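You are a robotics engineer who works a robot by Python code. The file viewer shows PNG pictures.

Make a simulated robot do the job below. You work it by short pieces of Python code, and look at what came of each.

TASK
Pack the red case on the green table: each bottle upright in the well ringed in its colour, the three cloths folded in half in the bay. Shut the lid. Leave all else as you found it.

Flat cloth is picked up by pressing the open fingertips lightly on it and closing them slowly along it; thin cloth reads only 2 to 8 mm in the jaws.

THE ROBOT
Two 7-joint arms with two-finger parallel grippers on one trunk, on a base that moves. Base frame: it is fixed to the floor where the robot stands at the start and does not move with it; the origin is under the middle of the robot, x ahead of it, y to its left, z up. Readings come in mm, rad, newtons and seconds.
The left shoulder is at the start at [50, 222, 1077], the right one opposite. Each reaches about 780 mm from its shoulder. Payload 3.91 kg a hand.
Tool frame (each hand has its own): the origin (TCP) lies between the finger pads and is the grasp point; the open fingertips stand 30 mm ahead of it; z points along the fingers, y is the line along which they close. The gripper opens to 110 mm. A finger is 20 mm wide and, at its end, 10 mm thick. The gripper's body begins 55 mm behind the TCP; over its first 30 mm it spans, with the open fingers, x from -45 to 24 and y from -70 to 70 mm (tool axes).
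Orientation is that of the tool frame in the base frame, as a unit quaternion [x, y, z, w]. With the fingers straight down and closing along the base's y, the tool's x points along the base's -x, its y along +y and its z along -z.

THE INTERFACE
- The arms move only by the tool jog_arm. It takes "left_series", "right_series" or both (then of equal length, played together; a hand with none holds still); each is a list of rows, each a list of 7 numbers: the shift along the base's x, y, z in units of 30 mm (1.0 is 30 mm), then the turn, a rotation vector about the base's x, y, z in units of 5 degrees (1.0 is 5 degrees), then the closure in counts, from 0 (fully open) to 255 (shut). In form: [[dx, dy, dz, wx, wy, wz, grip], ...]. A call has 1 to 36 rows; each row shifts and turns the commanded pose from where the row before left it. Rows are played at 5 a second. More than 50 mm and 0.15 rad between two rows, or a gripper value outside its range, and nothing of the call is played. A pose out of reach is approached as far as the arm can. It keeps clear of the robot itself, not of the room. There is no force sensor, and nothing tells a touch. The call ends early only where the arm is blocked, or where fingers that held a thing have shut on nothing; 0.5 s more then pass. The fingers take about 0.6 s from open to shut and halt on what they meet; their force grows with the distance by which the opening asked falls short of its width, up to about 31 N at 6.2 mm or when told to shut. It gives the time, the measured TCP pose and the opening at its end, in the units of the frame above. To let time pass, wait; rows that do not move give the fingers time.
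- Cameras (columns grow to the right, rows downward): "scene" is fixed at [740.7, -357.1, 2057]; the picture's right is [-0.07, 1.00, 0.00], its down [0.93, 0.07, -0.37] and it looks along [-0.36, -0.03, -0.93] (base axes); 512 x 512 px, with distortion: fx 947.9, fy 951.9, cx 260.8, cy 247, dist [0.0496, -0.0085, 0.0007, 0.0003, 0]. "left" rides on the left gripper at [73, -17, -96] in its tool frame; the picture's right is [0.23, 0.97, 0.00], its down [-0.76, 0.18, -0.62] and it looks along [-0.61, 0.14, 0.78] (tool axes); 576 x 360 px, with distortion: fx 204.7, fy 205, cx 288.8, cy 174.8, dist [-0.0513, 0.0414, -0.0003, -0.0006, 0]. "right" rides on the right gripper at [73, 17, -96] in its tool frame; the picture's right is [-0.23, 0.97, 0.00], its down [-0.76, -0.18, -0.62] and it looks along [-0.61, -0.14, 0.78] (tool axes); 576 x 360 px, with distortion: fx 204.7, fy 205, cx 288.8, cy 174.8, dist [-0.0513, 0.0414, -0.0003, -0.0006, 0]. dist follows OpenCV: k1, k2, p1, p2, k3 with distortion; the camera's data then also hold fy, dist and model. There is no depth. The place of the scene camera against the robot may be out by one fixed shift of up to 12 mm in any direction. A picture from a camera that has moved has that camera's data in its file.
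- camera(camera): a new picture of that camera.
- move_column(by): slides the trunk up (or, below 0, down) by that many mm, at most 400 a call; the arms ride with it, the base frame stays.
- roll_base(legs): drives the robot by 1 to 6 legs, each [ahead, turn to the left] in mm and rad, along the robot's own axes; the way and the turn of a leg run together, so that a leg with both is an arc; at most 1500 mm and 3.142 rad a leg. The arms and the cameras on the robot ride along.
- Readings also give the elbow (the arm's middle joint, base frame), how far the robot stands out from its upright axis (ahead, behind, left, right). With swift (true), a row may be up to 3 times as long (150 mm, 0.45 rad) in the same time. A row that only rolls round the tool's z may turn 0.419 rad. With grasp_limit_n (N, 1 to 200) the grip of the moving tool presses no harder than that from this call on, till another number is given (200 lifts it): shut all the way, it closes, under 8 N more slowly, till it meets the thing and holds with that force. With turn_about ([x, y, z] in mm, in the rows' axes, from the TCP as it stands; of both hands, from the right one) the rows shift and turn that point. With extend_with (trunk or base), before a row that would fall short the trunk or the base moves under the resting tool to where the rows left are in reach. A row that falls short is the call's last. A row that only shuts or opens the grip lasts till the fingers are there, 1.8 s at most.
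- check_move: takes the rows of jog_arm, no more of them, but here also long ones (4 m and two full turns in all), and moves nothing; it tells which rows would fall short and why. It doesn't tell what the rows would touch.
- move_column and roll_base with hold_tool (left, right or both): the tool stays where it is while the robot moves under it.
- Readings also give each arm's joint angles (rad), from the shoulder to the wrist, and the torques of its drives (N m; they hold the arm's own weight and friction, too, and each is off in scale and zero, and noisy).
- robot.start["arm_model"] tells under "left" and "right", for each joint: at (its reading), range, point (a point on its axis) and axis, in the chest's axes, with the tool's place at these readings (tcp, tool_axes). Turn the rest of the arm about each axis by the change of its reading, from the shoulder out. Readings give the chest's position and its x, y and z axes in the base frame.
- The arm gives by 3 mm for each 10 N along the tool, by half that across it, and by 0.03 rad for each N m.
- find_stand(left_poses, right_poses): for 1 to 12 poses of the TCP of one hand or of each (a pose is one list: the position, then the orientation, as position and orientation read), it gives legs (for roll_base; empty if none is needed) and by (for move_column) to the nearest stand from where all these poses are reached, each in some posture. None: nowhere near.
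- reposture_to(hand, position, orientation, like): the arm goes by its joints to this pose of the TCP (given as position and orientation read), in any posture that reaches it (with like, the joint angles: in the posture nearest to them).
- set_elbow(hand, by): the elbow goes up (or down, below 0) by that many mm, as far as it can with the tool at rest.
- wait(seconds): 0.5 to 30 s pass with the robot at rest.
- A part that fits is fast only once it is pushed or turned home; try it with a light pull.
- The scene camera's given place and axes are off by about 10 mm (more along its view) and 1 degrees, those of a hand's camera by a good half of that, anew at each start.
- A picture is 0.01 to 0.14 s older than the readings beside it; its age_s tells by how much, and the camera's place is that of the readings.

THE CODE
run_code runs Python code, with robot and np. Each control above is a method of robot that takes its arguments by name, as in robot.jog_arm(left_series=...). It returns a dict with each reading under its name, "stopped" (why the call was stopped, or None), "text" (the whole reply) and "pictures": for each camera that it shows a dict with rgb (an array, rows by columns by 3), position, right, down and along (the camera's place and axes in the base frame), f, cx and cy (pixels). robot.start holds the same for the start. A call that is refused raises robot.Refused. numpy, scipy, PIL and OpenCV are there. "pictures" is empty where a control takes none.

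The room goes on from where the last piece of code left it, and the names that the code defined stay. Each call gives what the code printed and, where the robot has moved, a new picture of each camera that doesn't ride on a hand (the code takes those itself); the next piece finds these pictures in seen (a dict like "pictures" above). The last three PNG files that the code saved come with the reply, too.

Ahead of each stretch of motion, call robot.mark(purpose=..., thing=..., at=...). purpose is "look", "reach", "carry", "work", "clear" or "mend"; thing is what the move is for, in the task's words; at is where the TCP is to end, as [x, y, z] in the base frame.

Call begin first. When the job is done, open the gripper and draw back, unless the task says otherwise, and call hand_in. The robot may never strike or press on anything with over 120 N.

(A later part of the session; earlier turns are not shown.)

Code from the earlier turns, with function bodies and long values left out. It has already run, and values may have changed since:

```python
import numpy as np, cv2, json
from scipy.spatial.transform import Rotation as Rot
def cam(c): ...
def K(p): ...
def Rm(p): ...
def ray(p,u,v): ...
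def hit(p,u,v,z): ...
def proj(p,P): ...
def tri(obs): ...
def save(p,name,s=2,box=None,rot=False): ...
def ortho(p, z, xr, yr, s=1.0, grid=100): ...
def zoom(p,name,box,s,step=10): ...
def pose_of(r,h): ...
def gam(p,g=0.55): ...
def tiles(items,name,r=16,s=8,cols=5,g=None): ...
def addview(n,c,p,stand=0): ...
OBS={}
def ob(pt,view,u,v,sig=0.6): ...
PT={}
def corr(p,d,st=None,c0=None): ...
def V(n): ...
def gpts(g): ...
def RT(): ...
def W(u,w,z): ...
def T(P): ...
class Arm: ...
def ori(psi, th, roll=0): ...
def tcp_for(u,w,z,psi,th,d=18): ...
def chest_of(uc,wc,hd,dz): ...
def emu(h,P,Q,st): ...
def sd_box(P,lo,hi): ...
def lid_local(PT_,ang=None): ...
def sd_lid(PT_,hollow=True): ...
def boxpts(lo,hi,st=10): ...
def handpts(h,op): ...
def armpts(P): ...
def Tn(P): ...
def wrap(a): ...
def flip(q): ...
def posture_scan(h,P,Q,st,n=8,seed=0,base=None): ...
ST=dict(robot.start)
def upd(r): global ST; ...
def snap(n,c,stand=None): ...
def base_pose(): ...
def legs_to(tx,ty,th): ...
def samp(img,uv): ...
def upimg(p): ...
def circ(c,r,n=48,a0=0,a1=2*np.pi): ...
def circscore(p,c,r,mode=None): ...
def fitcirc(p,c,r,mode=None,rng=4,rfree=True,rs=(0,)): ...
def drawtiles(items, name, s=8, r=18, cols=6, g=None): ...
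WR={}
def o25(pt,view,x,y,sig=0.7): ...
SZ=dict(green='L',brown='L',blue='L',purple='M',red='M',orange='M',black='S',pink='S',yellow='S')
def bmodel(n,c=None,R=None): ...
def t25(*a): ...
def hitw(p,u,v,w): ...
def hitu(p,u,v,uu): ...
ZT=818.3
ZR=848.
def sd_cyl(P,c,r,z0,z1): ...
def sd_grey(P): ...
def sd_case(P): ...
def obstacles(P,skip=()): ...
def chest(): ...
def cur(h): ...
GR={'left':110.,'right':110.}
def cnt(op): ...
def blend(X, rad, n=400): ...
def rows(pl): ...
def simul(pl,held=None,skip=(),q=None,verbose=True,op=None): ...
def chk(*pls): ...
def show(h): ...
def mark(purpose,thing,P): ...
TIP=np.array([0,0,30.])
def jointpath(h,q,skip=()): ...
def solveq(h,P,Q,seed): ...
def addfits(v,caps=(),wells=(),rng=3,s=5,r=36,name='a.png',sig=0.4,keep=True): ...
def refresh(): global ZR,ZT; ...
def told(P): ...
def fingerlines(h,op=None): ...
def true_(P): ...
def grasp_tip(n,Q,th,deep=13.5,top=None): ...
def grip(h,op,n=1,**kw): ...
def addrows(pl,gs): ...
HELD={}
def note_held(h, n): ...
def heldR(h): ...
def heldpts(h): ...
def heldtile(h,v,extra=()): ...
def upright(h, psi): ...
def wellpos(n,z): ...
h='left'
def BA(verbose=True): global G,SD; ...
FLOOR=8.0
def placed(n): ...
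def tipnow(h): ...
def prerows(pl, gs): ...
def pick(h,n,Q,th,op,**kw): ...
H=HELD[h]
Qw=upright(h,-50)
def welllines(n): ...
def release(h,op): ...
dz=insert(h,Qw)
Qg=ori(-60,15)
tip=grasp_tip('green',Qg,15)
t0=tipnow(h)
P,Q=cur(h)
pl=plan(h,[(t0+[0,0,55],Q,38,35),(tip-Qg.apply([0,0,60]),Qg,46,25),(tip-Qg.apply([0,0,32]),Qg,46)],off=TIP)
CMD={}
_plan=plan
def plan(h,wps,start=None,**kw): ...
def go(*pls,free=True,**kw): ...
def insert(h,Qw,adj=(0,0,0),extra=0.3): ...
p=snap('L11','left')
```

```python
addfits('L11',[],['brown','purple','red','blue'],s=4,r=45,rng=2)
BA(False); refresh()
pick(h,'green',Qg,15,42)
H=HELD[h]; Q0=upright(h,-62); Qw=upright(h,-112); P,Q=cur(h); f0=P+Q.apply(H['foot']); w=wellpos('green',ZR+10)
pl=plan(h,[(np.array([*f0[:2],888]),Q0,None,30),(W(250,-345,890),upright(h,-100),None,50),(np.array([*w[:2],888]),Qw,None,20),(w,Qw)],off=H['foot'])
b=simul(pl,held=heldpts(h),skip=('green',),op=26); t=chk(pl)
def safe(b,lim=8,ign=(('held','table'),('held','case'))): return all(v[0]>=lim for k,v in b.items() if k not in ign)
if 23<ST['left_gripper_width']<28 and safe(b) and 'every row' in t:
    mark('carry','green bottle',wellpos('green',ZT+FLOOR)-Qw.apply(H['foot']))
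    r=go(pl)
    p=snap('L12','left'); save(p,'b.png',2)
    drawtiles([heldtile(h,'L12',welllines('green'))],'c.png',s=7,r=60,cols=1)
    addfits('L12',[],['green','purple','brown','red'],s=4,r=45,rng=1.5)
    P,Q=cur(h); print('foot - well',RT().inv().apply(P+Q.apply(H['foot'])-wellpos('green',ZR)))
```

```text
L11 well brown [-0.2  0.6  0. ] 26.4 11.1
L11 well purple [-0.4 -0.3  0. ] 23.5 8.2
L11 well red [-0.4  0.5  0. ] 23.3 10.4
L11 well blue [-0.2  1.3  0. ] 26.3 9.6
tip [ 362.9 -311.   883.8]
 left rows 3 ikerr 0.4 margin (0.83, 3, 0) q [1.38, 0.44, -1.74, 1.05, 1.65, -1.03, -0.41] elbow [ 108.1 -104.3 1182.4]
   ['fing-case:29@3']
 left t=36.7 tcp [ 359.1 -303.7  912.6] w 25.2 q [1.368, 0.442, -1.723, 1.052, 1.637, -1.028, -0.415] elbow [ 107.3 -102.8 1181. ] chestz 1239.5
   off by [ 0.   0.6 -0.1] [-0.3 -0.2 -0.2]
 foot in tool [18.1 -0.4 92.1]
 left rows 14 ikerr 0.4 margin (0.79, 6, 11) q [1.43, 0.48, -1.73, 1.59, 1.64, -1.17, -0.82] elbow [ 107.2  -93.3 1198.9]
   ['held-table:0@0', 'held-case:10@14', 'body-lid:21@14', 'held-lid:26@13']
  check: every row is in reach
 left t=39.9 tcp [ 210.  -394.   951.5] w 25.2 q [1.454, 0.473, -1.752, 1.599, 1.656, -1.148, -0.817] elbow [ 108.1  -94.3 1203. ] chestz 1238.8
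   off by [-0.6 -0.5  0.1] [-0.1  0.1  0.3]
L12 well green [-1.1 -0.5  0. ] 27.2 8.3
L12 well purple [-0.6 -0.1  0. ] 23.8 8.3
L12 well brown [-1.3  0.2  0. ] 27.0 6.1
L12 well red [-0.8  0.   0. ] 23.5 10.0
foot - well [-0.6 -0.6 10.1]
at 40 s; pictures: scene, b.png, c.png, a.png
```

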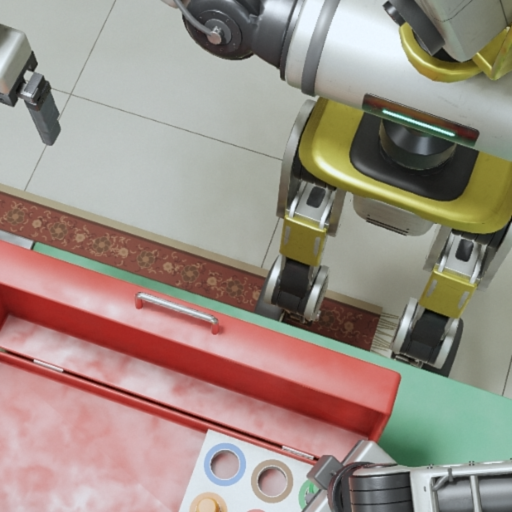

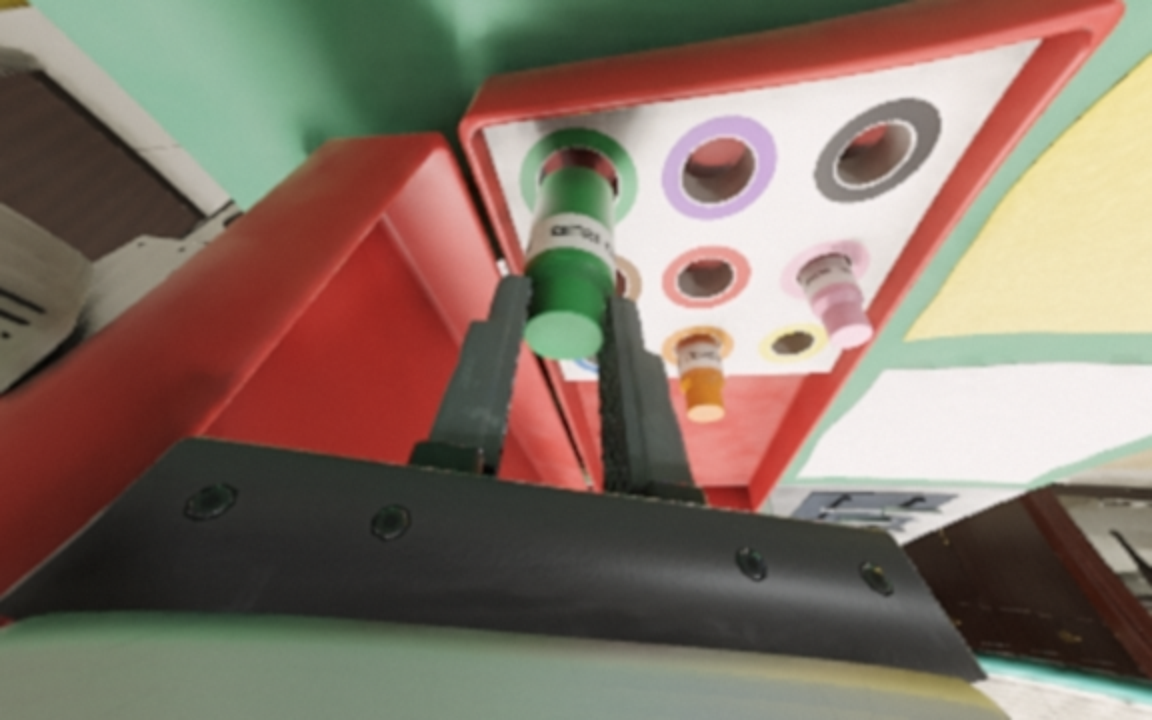

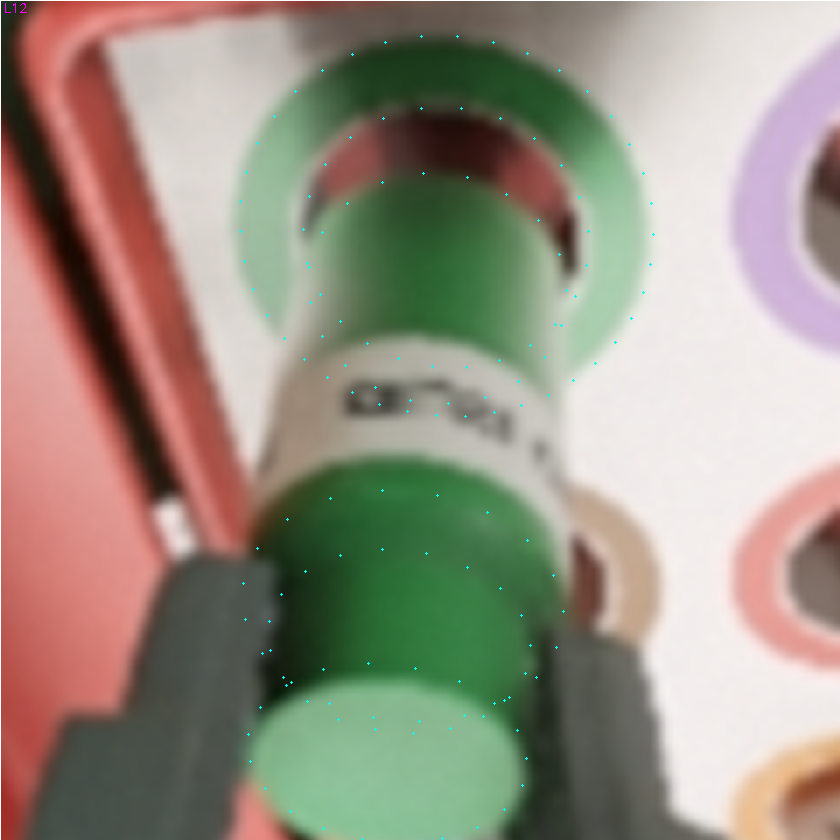

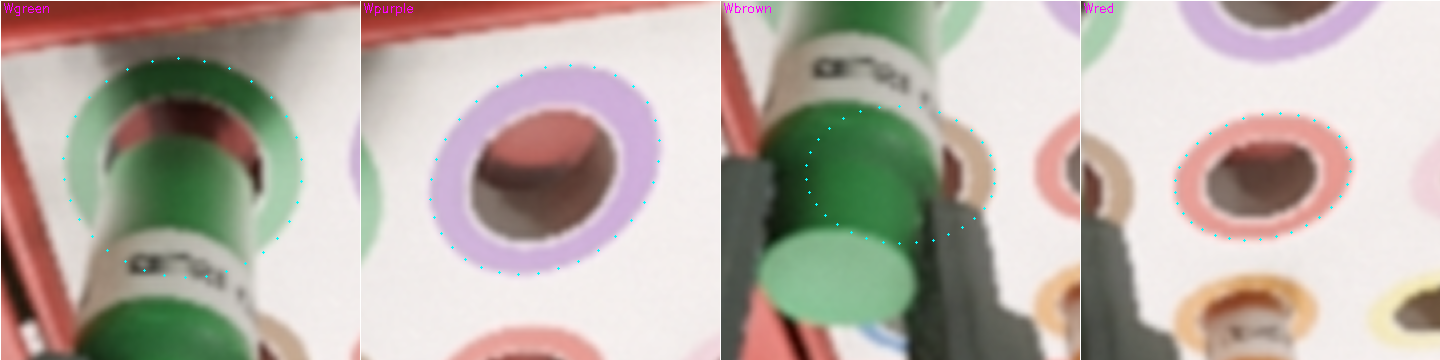

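```python
del OBS[('Wbrown','L12')]
dz=insert(h,Qw,adj=(-0.6,-0.1,0))
if dz<2.5:
    release(h,41)
    Qp=ori(-35,15); tip=grasp_tip('purple',Qp,15); t0=tipnow(h); P,Q=cur(h)
    pl=plan(h,[(t0+RT().apply([4,10,50]),Q,41,30),(W(200,-260,945),ori(-85,15),42,80),(tip-Qp.apply([0,0,60]),Qp,42,25),(tip-Qp.apply([0,0,32]),Qp,42)],off=TIP)
    b=simul(pl); t=chk(pl)
    if safe(b,8,(('fing','green'),)) and 'every row' in t:
        mark('reach','purple bottle',tip-Qp.apply(TIP)); r=go(pl)
        p=snap('L13','left'); save(p,'b.png',2); addfits('L13',['purple'],[],s=6,r=45,rng=4)
```

```text
left t=41.2 tcp [ 209.6 -393.9  920.7] w 25.2 q [1.393, 0.456, -1.772, 1.557, 1.616, -1.107, -0.836] elbow [ 107.2  -98.6 1186. ] chestz 1238.8
   off by [-0.3 -0.3 -0.2] [ 0.1 -0.   0.3]
 left t=41.8 tcp [ 209.9 -394.1  920.7] w 41.2 q [1.393, 0.454, -1.77, 1.553, 1.618, -1.108, -0.848] elbow [ 107.2  -98.6 1186. ] chestz 1238.8
 left rows 16 ikerr 0.3 margin (0.2, 4, 14) q [1.43, 1.69, -1.92, 2.27, 1.22, -0.93, 0.1] elbow [-170.7   99.6 1234.2]
   ['fing-green:5@0', 'body-lid:16@0', 'fing-purple:22@16', 'fing-lid:23@0', 'fing-case:24@0']
  check: every row is in reach
 left t=45.4 tcp [ 85.1 -84.3 938.3] w 41.2 q [1.372, 1.682, -1.871, 2.274, 1.218, -0.923, 0.105] elbow [-169.5   99.8 1237. ] chestz 1239.8
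   off by [-0.3 -0.1 -0.1] [ 0.2 -0.1 -0.2]
L13 cap purple [1.8 2.  0. ] 10.5 6.6
at 45 s; pictures: scene, b.png, a.png
```

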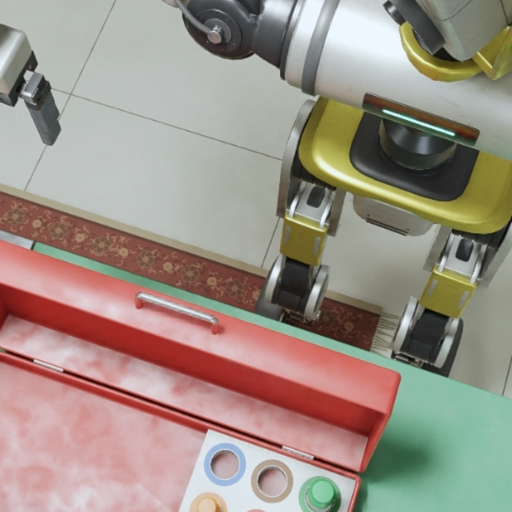

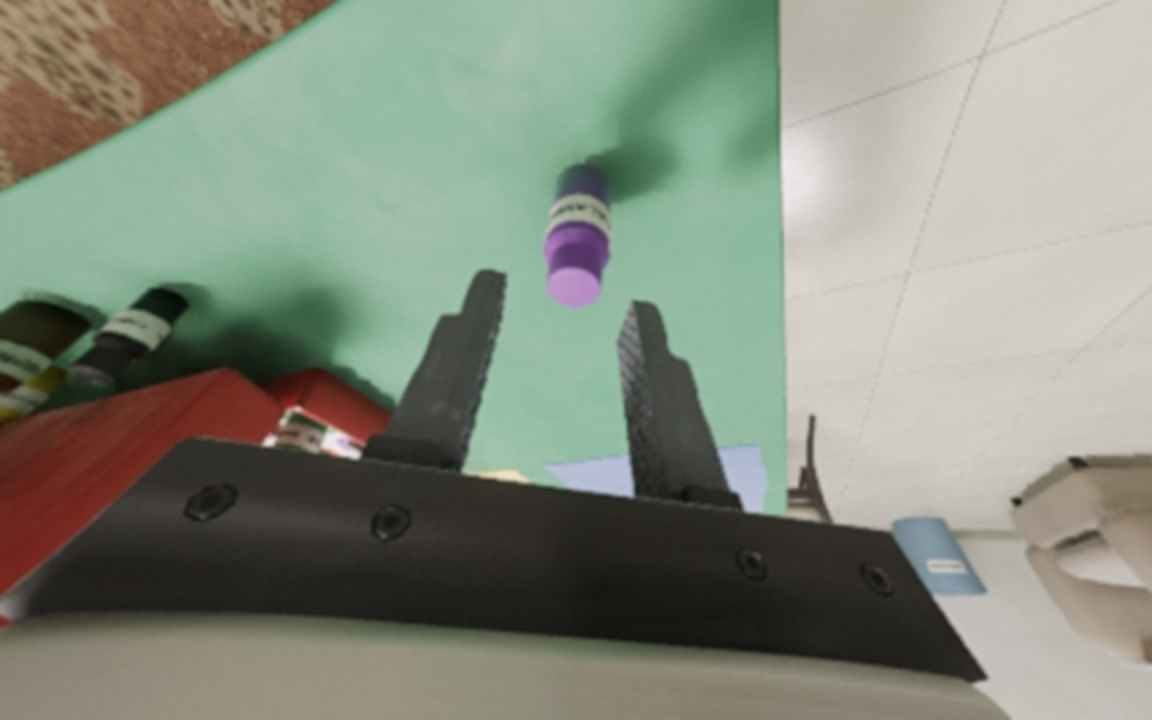

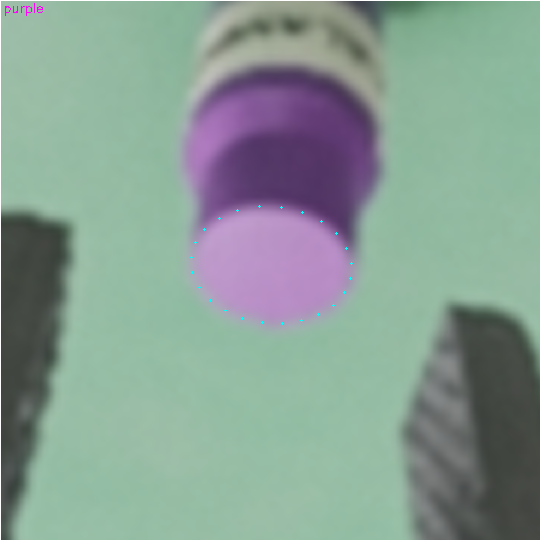

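```python
BA(False); refresh(); print(T(PT['purple']))
pick(h,'purple',Qp,15,38)
H=HELD[h]; Q0=upright(h,-36); Qw=upright(h,-70); P,Q=cur(h); f0=P+Q.apply(H['foot']); w=wellpos('purple',ZR+10)
pl=plan(h,[(np.array([*f0[:2],860])+RT().apply([10,-5,0]),Q0,None,30),(W(262,-290,895),Qw,None,80),(np.array([*w[:2],890]),Qw,None,20),(w,Qw)],off=H['foot'])
b=simul(pl,held=heldpts(h),skip=('purple',),op=22); t=chk(pl)
def hover(h,v,pl,others):
    H=HELD[h]; n=H['n']
    mark('carry',n+' bottle',wellpos(n,ZT+FLOOR)-pl['Q'][-1].apply(H['foot']))
    r=go(pl); p=snap(v,h); save(p,'b.png',2)
    drawtiles([heldtile(h,v,welllines(n))],'c.png',s=7,r=60,cols=1)
    addfits(v,[],[n]+others,s=4,r=45,rng=1.5)
    P,Q=cur(h); print('foot - well',RT().inv().apply(P+Q.apply(H['foot'])-wellpos(n,ZR)))
if 18<ST['left_gripper_width']<23 and safe(b) and 'every row' in t: hover(h,'L14',pl,['black'])
```

```text
[ 98.3 -90.3 889.6]
tip [ 99.9 -91.4 878.7]
 left rows 3 ikerr 0.3 margin (0.24, 4, 0) q [1.33, 1.6, -1.93, 2.2, 1.15, -0.83, 0.16] elbow [-145.    98.6 1230.3]
   []
 left t=47.2 tcp [ 93.7 -87.  907.5] w 20.4 q [1.314, 1.597, -1.916, 2.197, 1.152, -0.826, 0.152] elbow [-145.5   99.  1230. ] chestz 1239.8
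   off by [ 0.1 -0.1 -0.2] [-0.2 -0.1 -0.2]
 foot in tool [17.1  0.1 86.7]
 left rows 14 ikerr 0.1 margin (0.28, 4, 2) q [1.43, 0.44, -1.73, 1.49, 1.48, -1.08, -0.11] elbow [ 110.3 -102.8 1196.9]
   ['held-table:0@0', 'held-case:10@14', 'fing-green:28@14']
  check: every row is in reach
 left t=50.4 tcp [ 266.2 -394.3  946.6] w 20.4 q [1.468, 0.436, -1.78, 1.501, 1.511, -1.049, -0.091] elbow [ 111.9 -104.6 1205. ] chestz 1237.4
   off by [-0.2 -0.5  0.2] [ 0.1 -0.3  0.3]
L14 well purple [ 0.1 -0.   0. ] 23.8 8.3
L14 well black [ 0.2 -0.1  0. ] 21.1 13.6
foot - well [ 0.2 -0.1 10.2]
at 50 s; pictures: scene, b.png, c.png, a.png
```

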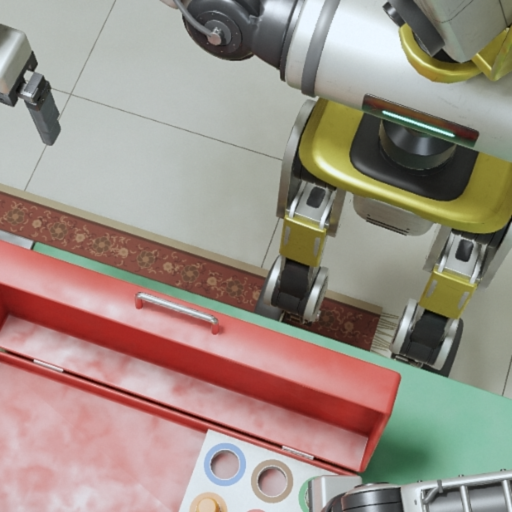

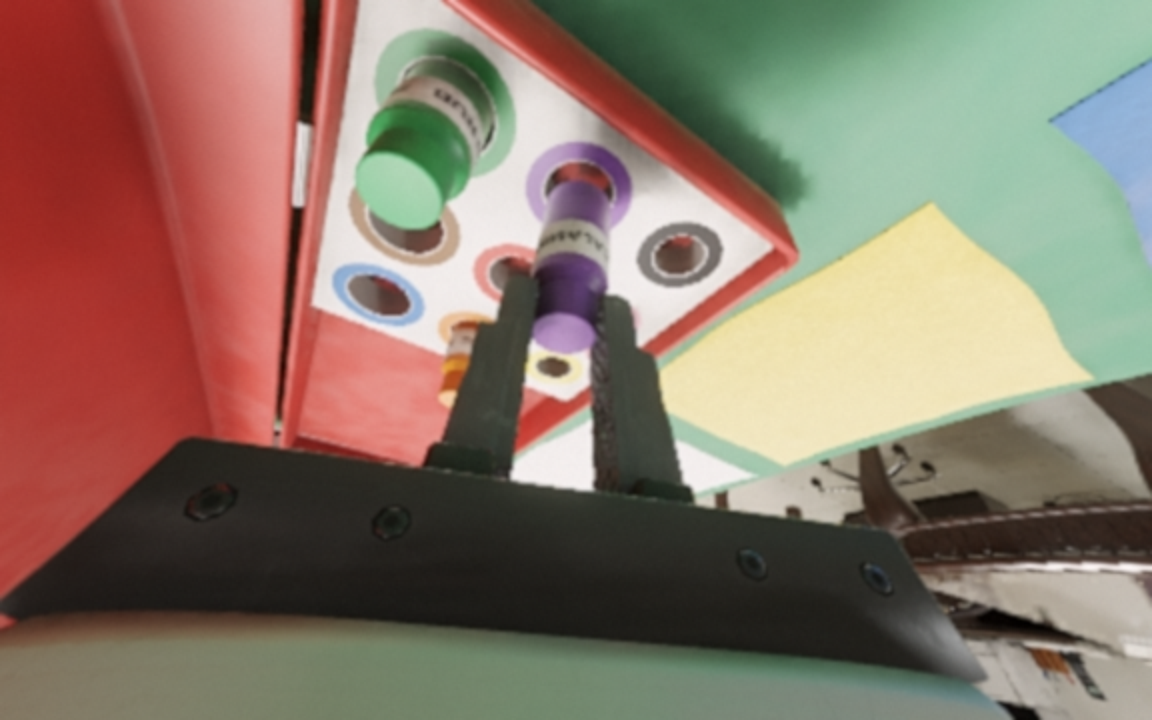

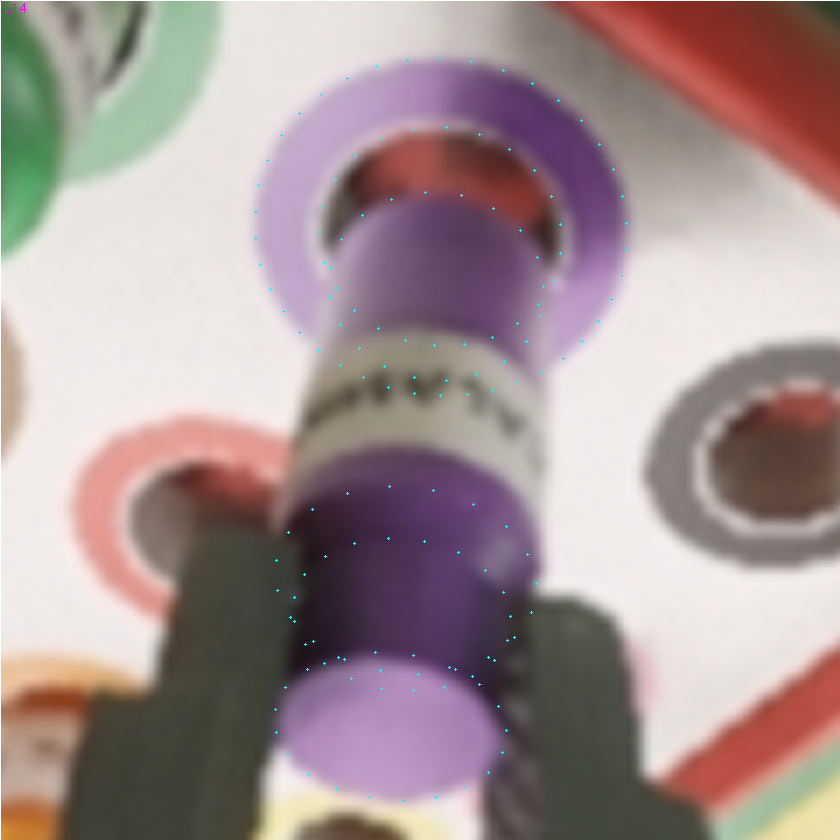

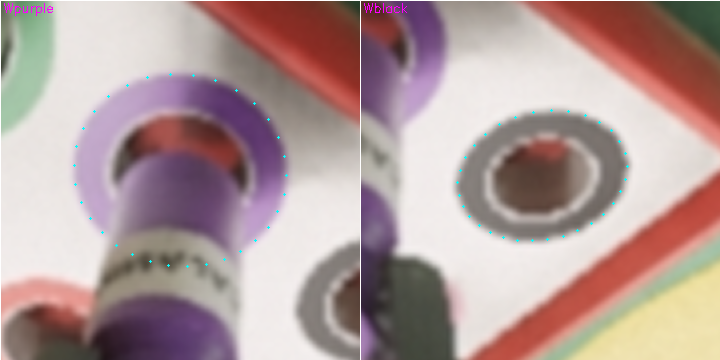

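```python
dz=insert(h,Qw)
if dz<2.5: release(h,37)
t0=tipnow(h); P,Q=cur(h)
for psi,th in((-10,26),(0,25),(-20,28)):
    Qk=ori(psi,th); tip=grasp_tip('black',Qk,th); f,b=handpts('left',36); Pk=tip-Qk.apply(TIP)
    print(psi,th,T(tip),'final clear',round(sd_lid(Tn(Pk+Qk.apply(f))).min()),round(sd_lid(Tn(Pk+Qk.apply(b))).min()))
    pl=plan(h,[(t0+RT().apply([0,8,48]),Q,37,30),(W(240,-270,925),ori(-60,15),38,70),(W(45,-275,895),ori(-25,8),38,50),(W(30,-375,895),ori(psi,th-8),38,25),(tip-Qk.apply([0,0,28]),Qk,38)],off=TIP)
    b=simul(pl); t=chk(pl)
```

```text
left t=51.7 tcp [ 266.4 -393.2  916. ] w 20.4 q [1.405, 0.419, -1.791, 1.45, 1.485, -1.005, -0.117] elbow [ 111.1 -109.  1187. ] chestz 1237.4
   off by [-0.   0.6  0.2] [0.1 0.1 0.3]
 left t=52.4 tcp [ 266.5 -393.2  915.9] w 37.2 q [1.412, 0.415, -1.808, 1.443, 1.497, -0.991, -0.129] elbow [ 111.3 -110.  1191. ] chestz 1239.8
-10 26 [  76.1 -396.6  874.6] final clear 23 13
 left rows 17 ikerr 0.2 margin (0.05, 4, 12) q [1.2, 0.37, -1.9, 2.33, 0.57, -1.65, 1.92] elbow [  97.6 -121.3 1130.7]
   ['fing-purple:6@0', 'fing-green:12@0', 'body-lid:20@17', 'fing-black:21@17', 'fing-case:26@0', 'fing-lid:30@17']
  check: every row is in reach
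0 25 [  76.2 -396.4  874.5] final clear 27 14
 left rows 18 ikerr 0.2 margin (0.06, 4, 13) q [1.18, 0.31, -1.87, 2.28, 0.64, -1.73, 2.07] elbow [  99.9 -139.1 1125.4]
   ['fing-purple:6@0', 'fing-green:12@0', 'fing-black:21@17', 'body-lid:21@18', 'fing-case:26@0']
  check: every row is in reach
-20 28 [  76.  -396.9  874.9] final clear 19 13
 left rows 17 ikerr 0.2 margin (0.05, 4, 13) q [1.21, 0.44, -1.94, 2.38, 0.48, -1.56, 1.76] elbow [  91.9 -100.  1134.3]
   ['fing-purple:6@0', 'fing-green:12@0', 'body-lid:21@17', 'fing-black:21@17', 'fing-case:26@0', 'fing-lid:26@17']
  check: every row is in reach
at 52 s; pictures: scene
```

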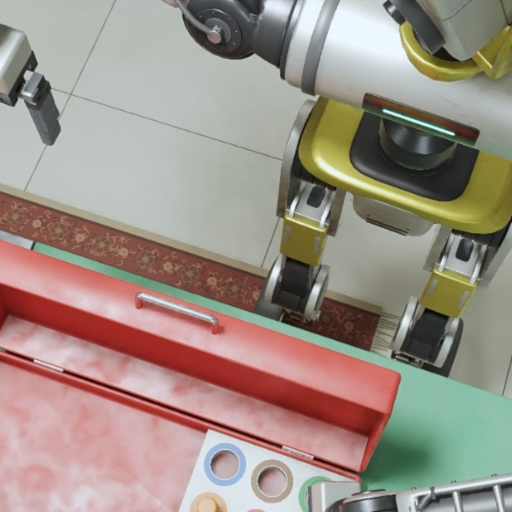

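```python
psi,th=-5,26
Qk=ori(psi,th); tip=grasp_tip('black',Qk,th)
pl=plan(h,[(t0+RT().apply([3,8,50]),Q,37,30),(W(245,-270,925),ori(-60,15),38,70),(W(52,-275,888),ori(-22,6),38,50),(W(30,-378,892),ori(psi,th-9),38,25),(tip-Qk.apply([0,0,28]),Qk,38)],off=TIP,vmax=38)
b=simul(pl); t=chk(pl)
if safe(b,10,(('fing','purple'),)) and 'every row' in t:
    mark('reach','black bottle',tip-Qk.apply(TIP)); r=go(pl)
    p=snap('L15','left'); save(p,'b.png',2); addfits('L15',['black','brown','yellow'],[],s=5,r=45,rng=3)
```

```text
left rows 18 ikerr 0.2 margin (0.1, 4, 13) q [1.21, 0.33, -1.91, 2.31, 0.6, -1.69, 2.02] elbow [ 101.1 -133.1 1131.6]
   ['fing-purple:6@0', 'fing-green:12@0', 'fing-black:21@18', 'body-lid:21@18', 'fing-case:26@0']
  check: every row is in reach
 left t=56.4 tcp [  51.3 -393.8  927.1] w 37.2 q [1.178, 0.342, -1.88, 2.314, 0.588, -1.709, 1.991] elbow [  96.8 -129.4 1124. ] chestz 1239.3
   off by [0.4 0.4 0.3] [-0.1  0.1  0.2]
L15 cap black [ 0.7 -0.5  0. ] 8.9 6.0
L15 cap brown [ 1.2 -1.8  0. ] 13.3 9.8
L15 cap yellow [ 3.9 -0.3  0. ] 6.6 5.0
at 56 s; pictures: scene, b.png, a.png
```

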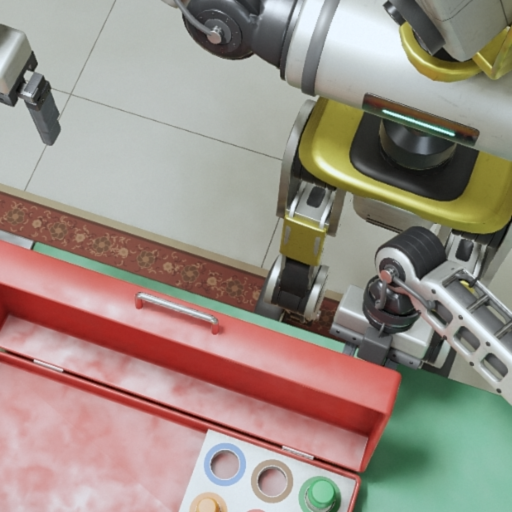

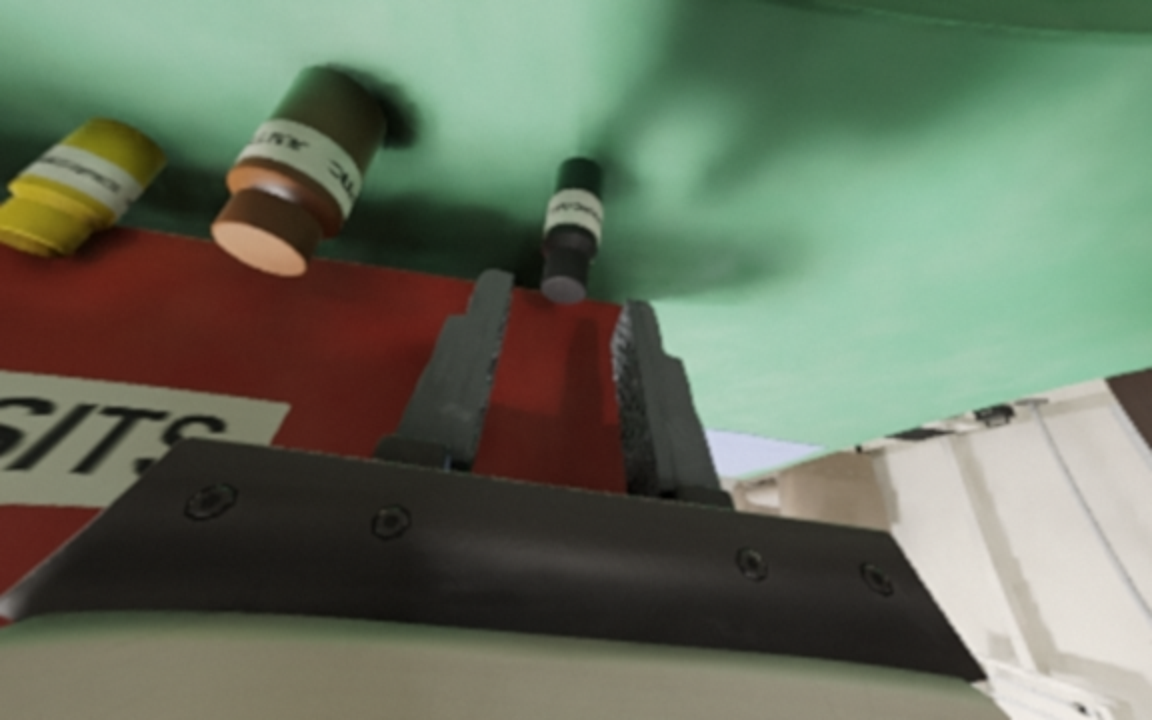

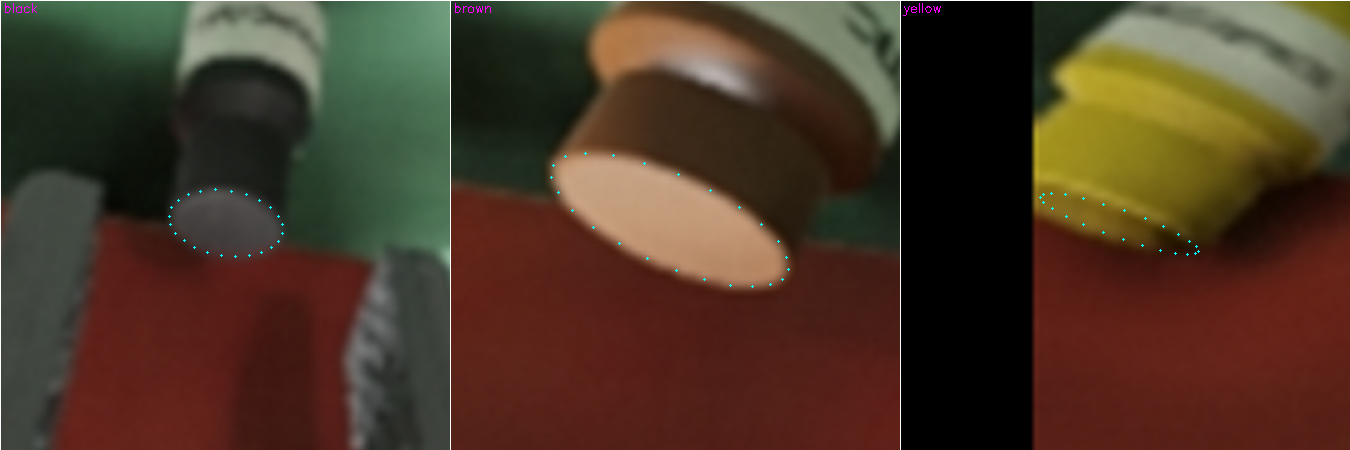

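```python
del OBS[('yellow','L15')]
ob('label','L15',145.5,202.5,0.8)
BA(); refresh(); print(T(PT['black']),T(PT['brown']),T(PT['label']))
pick(h,'black',Qk,th,34)
snap('L16','left'); drawtiles([heldtile('left','L16',fingerlines('left'))],'a.png',s=7,r=55,cols=1,g=0.6)
H=HELD[h]; Q0=upright(h,-5); Qw=upright(h,-62); P,Q=cur(h); f0=P+Q.apply(H['foot']); w=wellpos('black',ZR+10)
pl=plan(h,[(f0+RT().apply([-8,0,14]),Q0,None,10),(W(45,-375,838),upright(h,-40),None,25),(W(62,-295,842),upright(h,-72),None,45),(W(300,-295,890),Qw,None,70),(np.array([*w[:2],890]),Qw,None,20),(w,Qw)],off=H['foot'],vmax=40)
b=simul(pl,held=heldpts(h),skip=('black',),op=18); t=chk(pl)
```

```text
cost 88.3 n 397 left [0.43, -0.06, -0.04] [ 4.7 -4.7  2.1] right [-1.07, 0.21, -0.08] [-4.7 -2.3  5.1]
Z {'floor': 0.0, 'table': 819.9, 'rack': 848.3, 'cloth': 820.2, 'topS': 883.9, 'topL': 895.4, 'topM': 889.8} st {0: [0.0, 0.0, 0.0], 1: [0.2, 0.7, 0.4]}
  resid brown R2 [-0.8  2.3]
[  74.8 -395.9  884. ] [  62.  -498.3  895.3] [ 100.2 -490.9  936.8]
tip [  76.3 -396.8  874.8]
 left rows 3 ikerr 0.2 margin (0.2, 4, 0) q [1.15, 0.35, -1.92, 2.23, 0.54, -1.63, 1.96] elbow [  93.7 -126.6 1117.5]
   ['body-lid:14@3', 'fing-lid:25@3']
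 left t=58.7 tcp [  63.3 -395.8  902.2] w 16.8 q [1.159, 0.349, -1.925, 2.231, 0.539, -1.621, 1.969] elbow [  94.2 -127.  1120. ] chestz 1240.3
   off by [ 0.1 -0.1  0.4] [-0.1  0.1  0.1]
 foot in tool [25.6  0.2 79.1]
 left rows 23 ikerr 0.4 margin (0.02, 3, 13) q [1.7, 0.32, -2.26, 1.32, 2.04, -0.54, -0.27] elbow [ 121.3 -134.5 1265. ]
   ['held-table:-0@0', 'held-case:10@23', 'body-lid:14@0', 'fing-lid:26@0', 'held-lid:28@0']
  check: every row is in reach
at 59 s; pictures: scene, a.png
```

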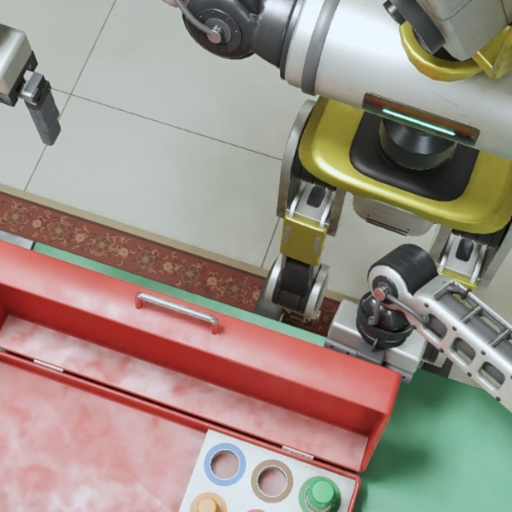

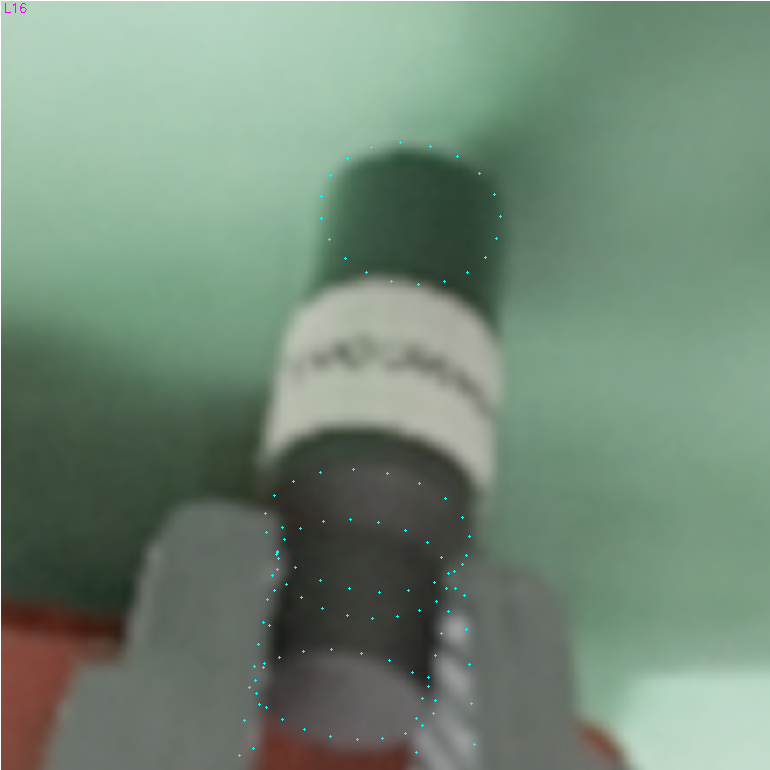

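```python
for a1,a2,a3,uu,ww in(((-25,26),(-45,26),-55,62,-300),((-20,20),(-40,14),-55,62,-295),((-25,22),(-50,18),-60,70,-300)):
    Qw=upright(h,a3)
    pl=plan(h,[(f0+RT().apply([-8,0,14]),Q0,None,10),(W(42,-375,838),ori(*a1),None,25),(W(uu,ww,842),ori(*a2),None,45),(W(300,-295,890),Qw,None,70),(np.array([*w[:2],890]),Qw,None,20),(w,Qw)],off=H['foot'],vmax=40)
    b=simul(pl,held=heldpts(h),skip=('black',),op=18); t=chk(pl)
```

```text
left rows 20 ikerr 13.0 margin (0.02, 3, 7) q [1.74, 0.29, -2.32, 1.37, 1.94, -0.49, -0.02] elbow [ 121.6 -140.8 1275.4]
   ['held-table:-0@0', 'held-case:10@20', 'body-lid:14@0', 'fing-lid:26@0', 'held-lid:28@0']
  check: every row is in reach
 left rows 19 ikerr 0.4 margin (0.1, 4, 6) q [1.52, 0.42, -1.93, 1.37, 1.57, -0.73, 0.06] elbow [ 114.4 -107.8 1218.9]
   ['held-table:-0@0', 'held-case:10@19', 'body-lid:14@0', 'fing-lid:26@0', 'held-lid:28@0']
  check: every row is in reach
 left rows 20 ikerr 0.4 margin (0.08, 4, 6) q [1.58, 0.39, -2.04, 1.34, 1.75, -0.67, -0.12] elbow [ 117.2 -114.7 1233.7]
   ['held-table:-0@0', 'held-case:10@20', 'body-lid:14@0', 'fing-lid:26@0', 'held-lid:28@0']
  check: every row is in reach
at 59 s; pictures: scene
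```

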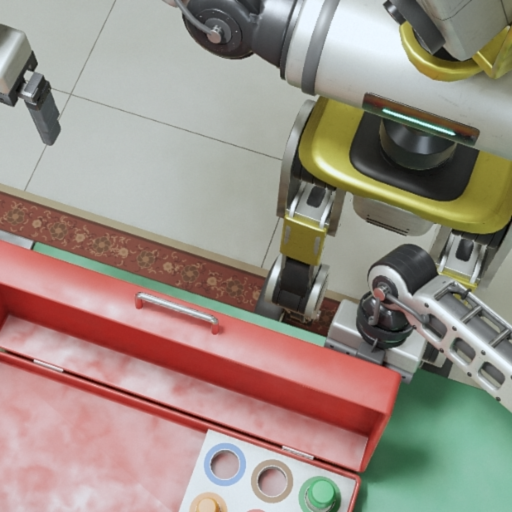

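```python
Qw=upright(h,-55)
pl=plan(h,[(f0+RT().apply([-8,0,14]),Q0,None,10),(W(42,-375,838),ori(-20,20),None,25),(W(62,-295,842),ori(-40,14),None,45),(W(300,-295,890),Qw,None,70),(np.array([*w[:2],890]),Qw,None,20),(w,Qw)],off=H['foot'],vmax=40)
hover(h,'L17',pl,[])
```

```text
left t=62.9 tcp [ 322.7 -390.8  940.2] w 16.8 q [1.503, 0.426, -1.908, 1.368, 1.562, -0.745, 0.054] elbow [ 113.4 -106.3 1215. ] chestz 1240.5
   off by [-0.4 -0.5 -0.4] [-0.2  0.1 -0. ]
L17 well black [ 0.1 -0.5  0. ] 21.1 13.0
foot - well [-0.5 -0.8  9.6]
at 63 s; pictures: scene, b.png, c.png, a.png
```

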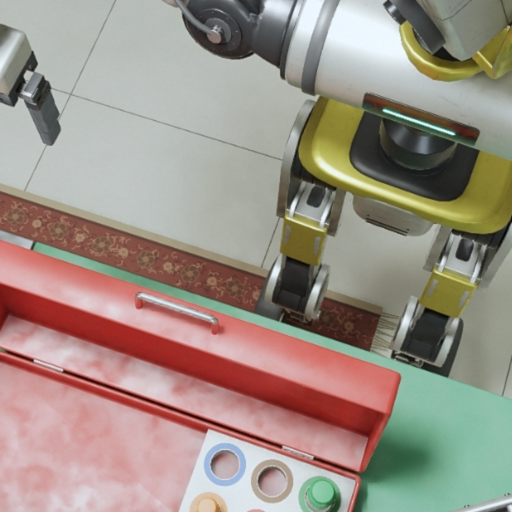

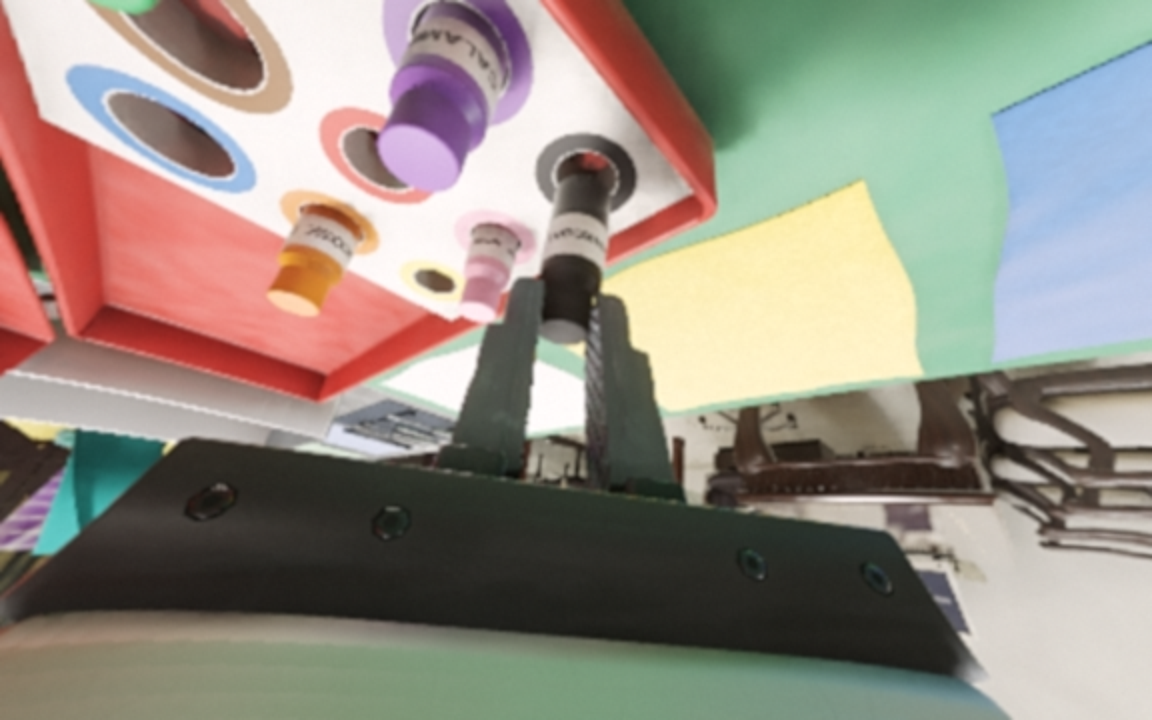

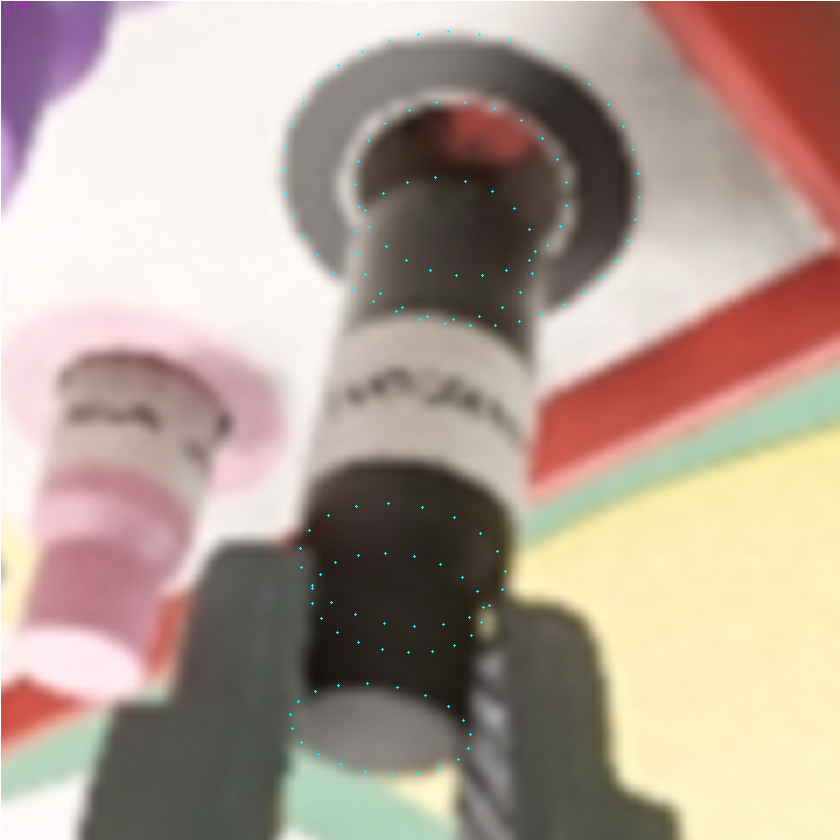

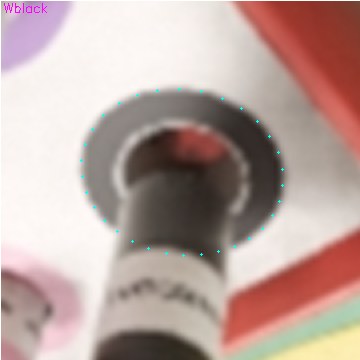

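```python
FLOOR=7.3
dz=insert(h,Qw,adj=(0.1,-0.3,0))
if dz<2.5: release(h,33)
t0=tipnow(h); P,Q=cur(h)
psi,th=-5,19
Qb=ori(psi,th); tip=grasp_tip('brown',Qb,th)
pl=plan(h,[(t0+RT().apply([-3,12,45]),Q,33,30),(W(270,-270,915),ori(-50,15),38,70),(W(52,-275,888),ori(-22,6),42,50),(W(25,-385,900),ori(psi,12),44,40),(tip-Qb.apply([0,0,45]),Qb,44,15),(tip-Qb.apply([0,0,28]),Qb,44)],off=TIP,vmax=40)
b=simul(pl); t=chk(pl)
p2=_plan(h,[(tip,Qb,42)],off=TIP,start=(pl['P'][-1],pl['Q'][-1],44)); simul(p2,q=pl['q'],skip=('brown',))
Qy=ori(-5,40); tipy=grasp_tip('yellow',Qy,40)
p3=_plan(h,[(W(40,-560,900),ori(-5,30),34,30),(tipy-Qy.apply([0,0,30]),Qy,34,10),(tipy,Qy,34)],off=TIP,start=(pl['P'][-1],pl['Q'][-1],44)); simul(p3,q=pl['q'],skip=('brown','yellow'))
```

```text
left t=64.3 tcp [ 323.1 -390.3  910.1] w 16.8 q [1.436, 0.403, -1.913, 1.312, 1.536, -0.705, 0.031] elbow [ 113.1 -112.6 1196. ] chestz 1240.5
   off by [-0.1  0.2  0.3] [-0.1  0.2 -0.1]
 left t=64.9 tcp [ 323.2 -390.3  910.2] w 32.8 q [1.436, 0.403, -1.913, 1.312, 1.536, -0.705, 0.031] elbow [ 113.1 -112.6 1196. ] chestz 1240.5
 left rows 20 ikerr 0.3 margin (0.11, 4, 13) q [1.36, -0.04, -1.86, 1.99, 0.96, -1.57, 2.07] elbow [ 118.1 -242.3 1172.2]
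   ['fing-black:7@0', 'fing-purple:14@0', 'fing-case:16@0', 'body-lid:17@20', 'fing-brown:18@20']
  check: every row is in reach
 left rows 3 ikerr 0.2 margin (0.37, 2, 2) q [1.32, -0.03, -1.91, 1.93, 0.91, -1.51, 2.05] elbow [ 115.3 -240.6 1160.6]
   ['body-lid:13@3']
 left rows 8 ikerr 0.2 margin (0.03, 2, 6) q [1.06, -0.36, -1.9, 1.46, 0.45, -1.65, 1.93] elbow [  58.9 -332.6 1102.4]
   ['fing-lid:1@8', 'arm-lid:11@8', 'body-lid:12@8']
at 65 s; pictures: scene
```

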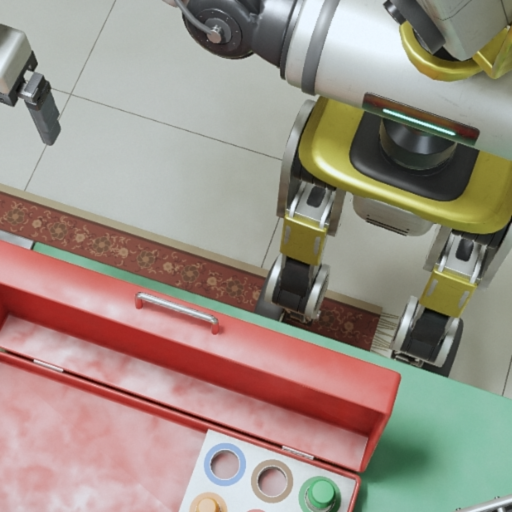

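```python
mark('reach','brown bottle',tip-Qb.apply(TIP)); r=go(pl)
p=snap('L18','left'); save(p,'b.png',2); addfits('L18',['brown','yellow'],[],s=5,r=45,rng=3)
drawtiles([(V('L18'),PT[n]-[0,0,30],bmodel(n),n) for n in('brown','yellow')],'c.png',s=7,r=55,cols=2,g=0.7)
```

```text
left t=69.3 tcp [  45.  -497.   940.1] w 44.8 q [1.365, -0.038, -1.862, 1.993, 0.969, -1.566, 2.077] elbow [ 118.4 -242.8 1173. ] chestz 1239.6
   off by [0.3 0.6 0.2] [ 0.1 -0.2  0.1]
L18 cap brown [0.  0.8 0. ] 13.3 9.3
L18 cap yellow [ 1.3 -1.1  0. ] 8.3 5.8
at 69 s; pictures: scene, b.png, a.png, c.png
```

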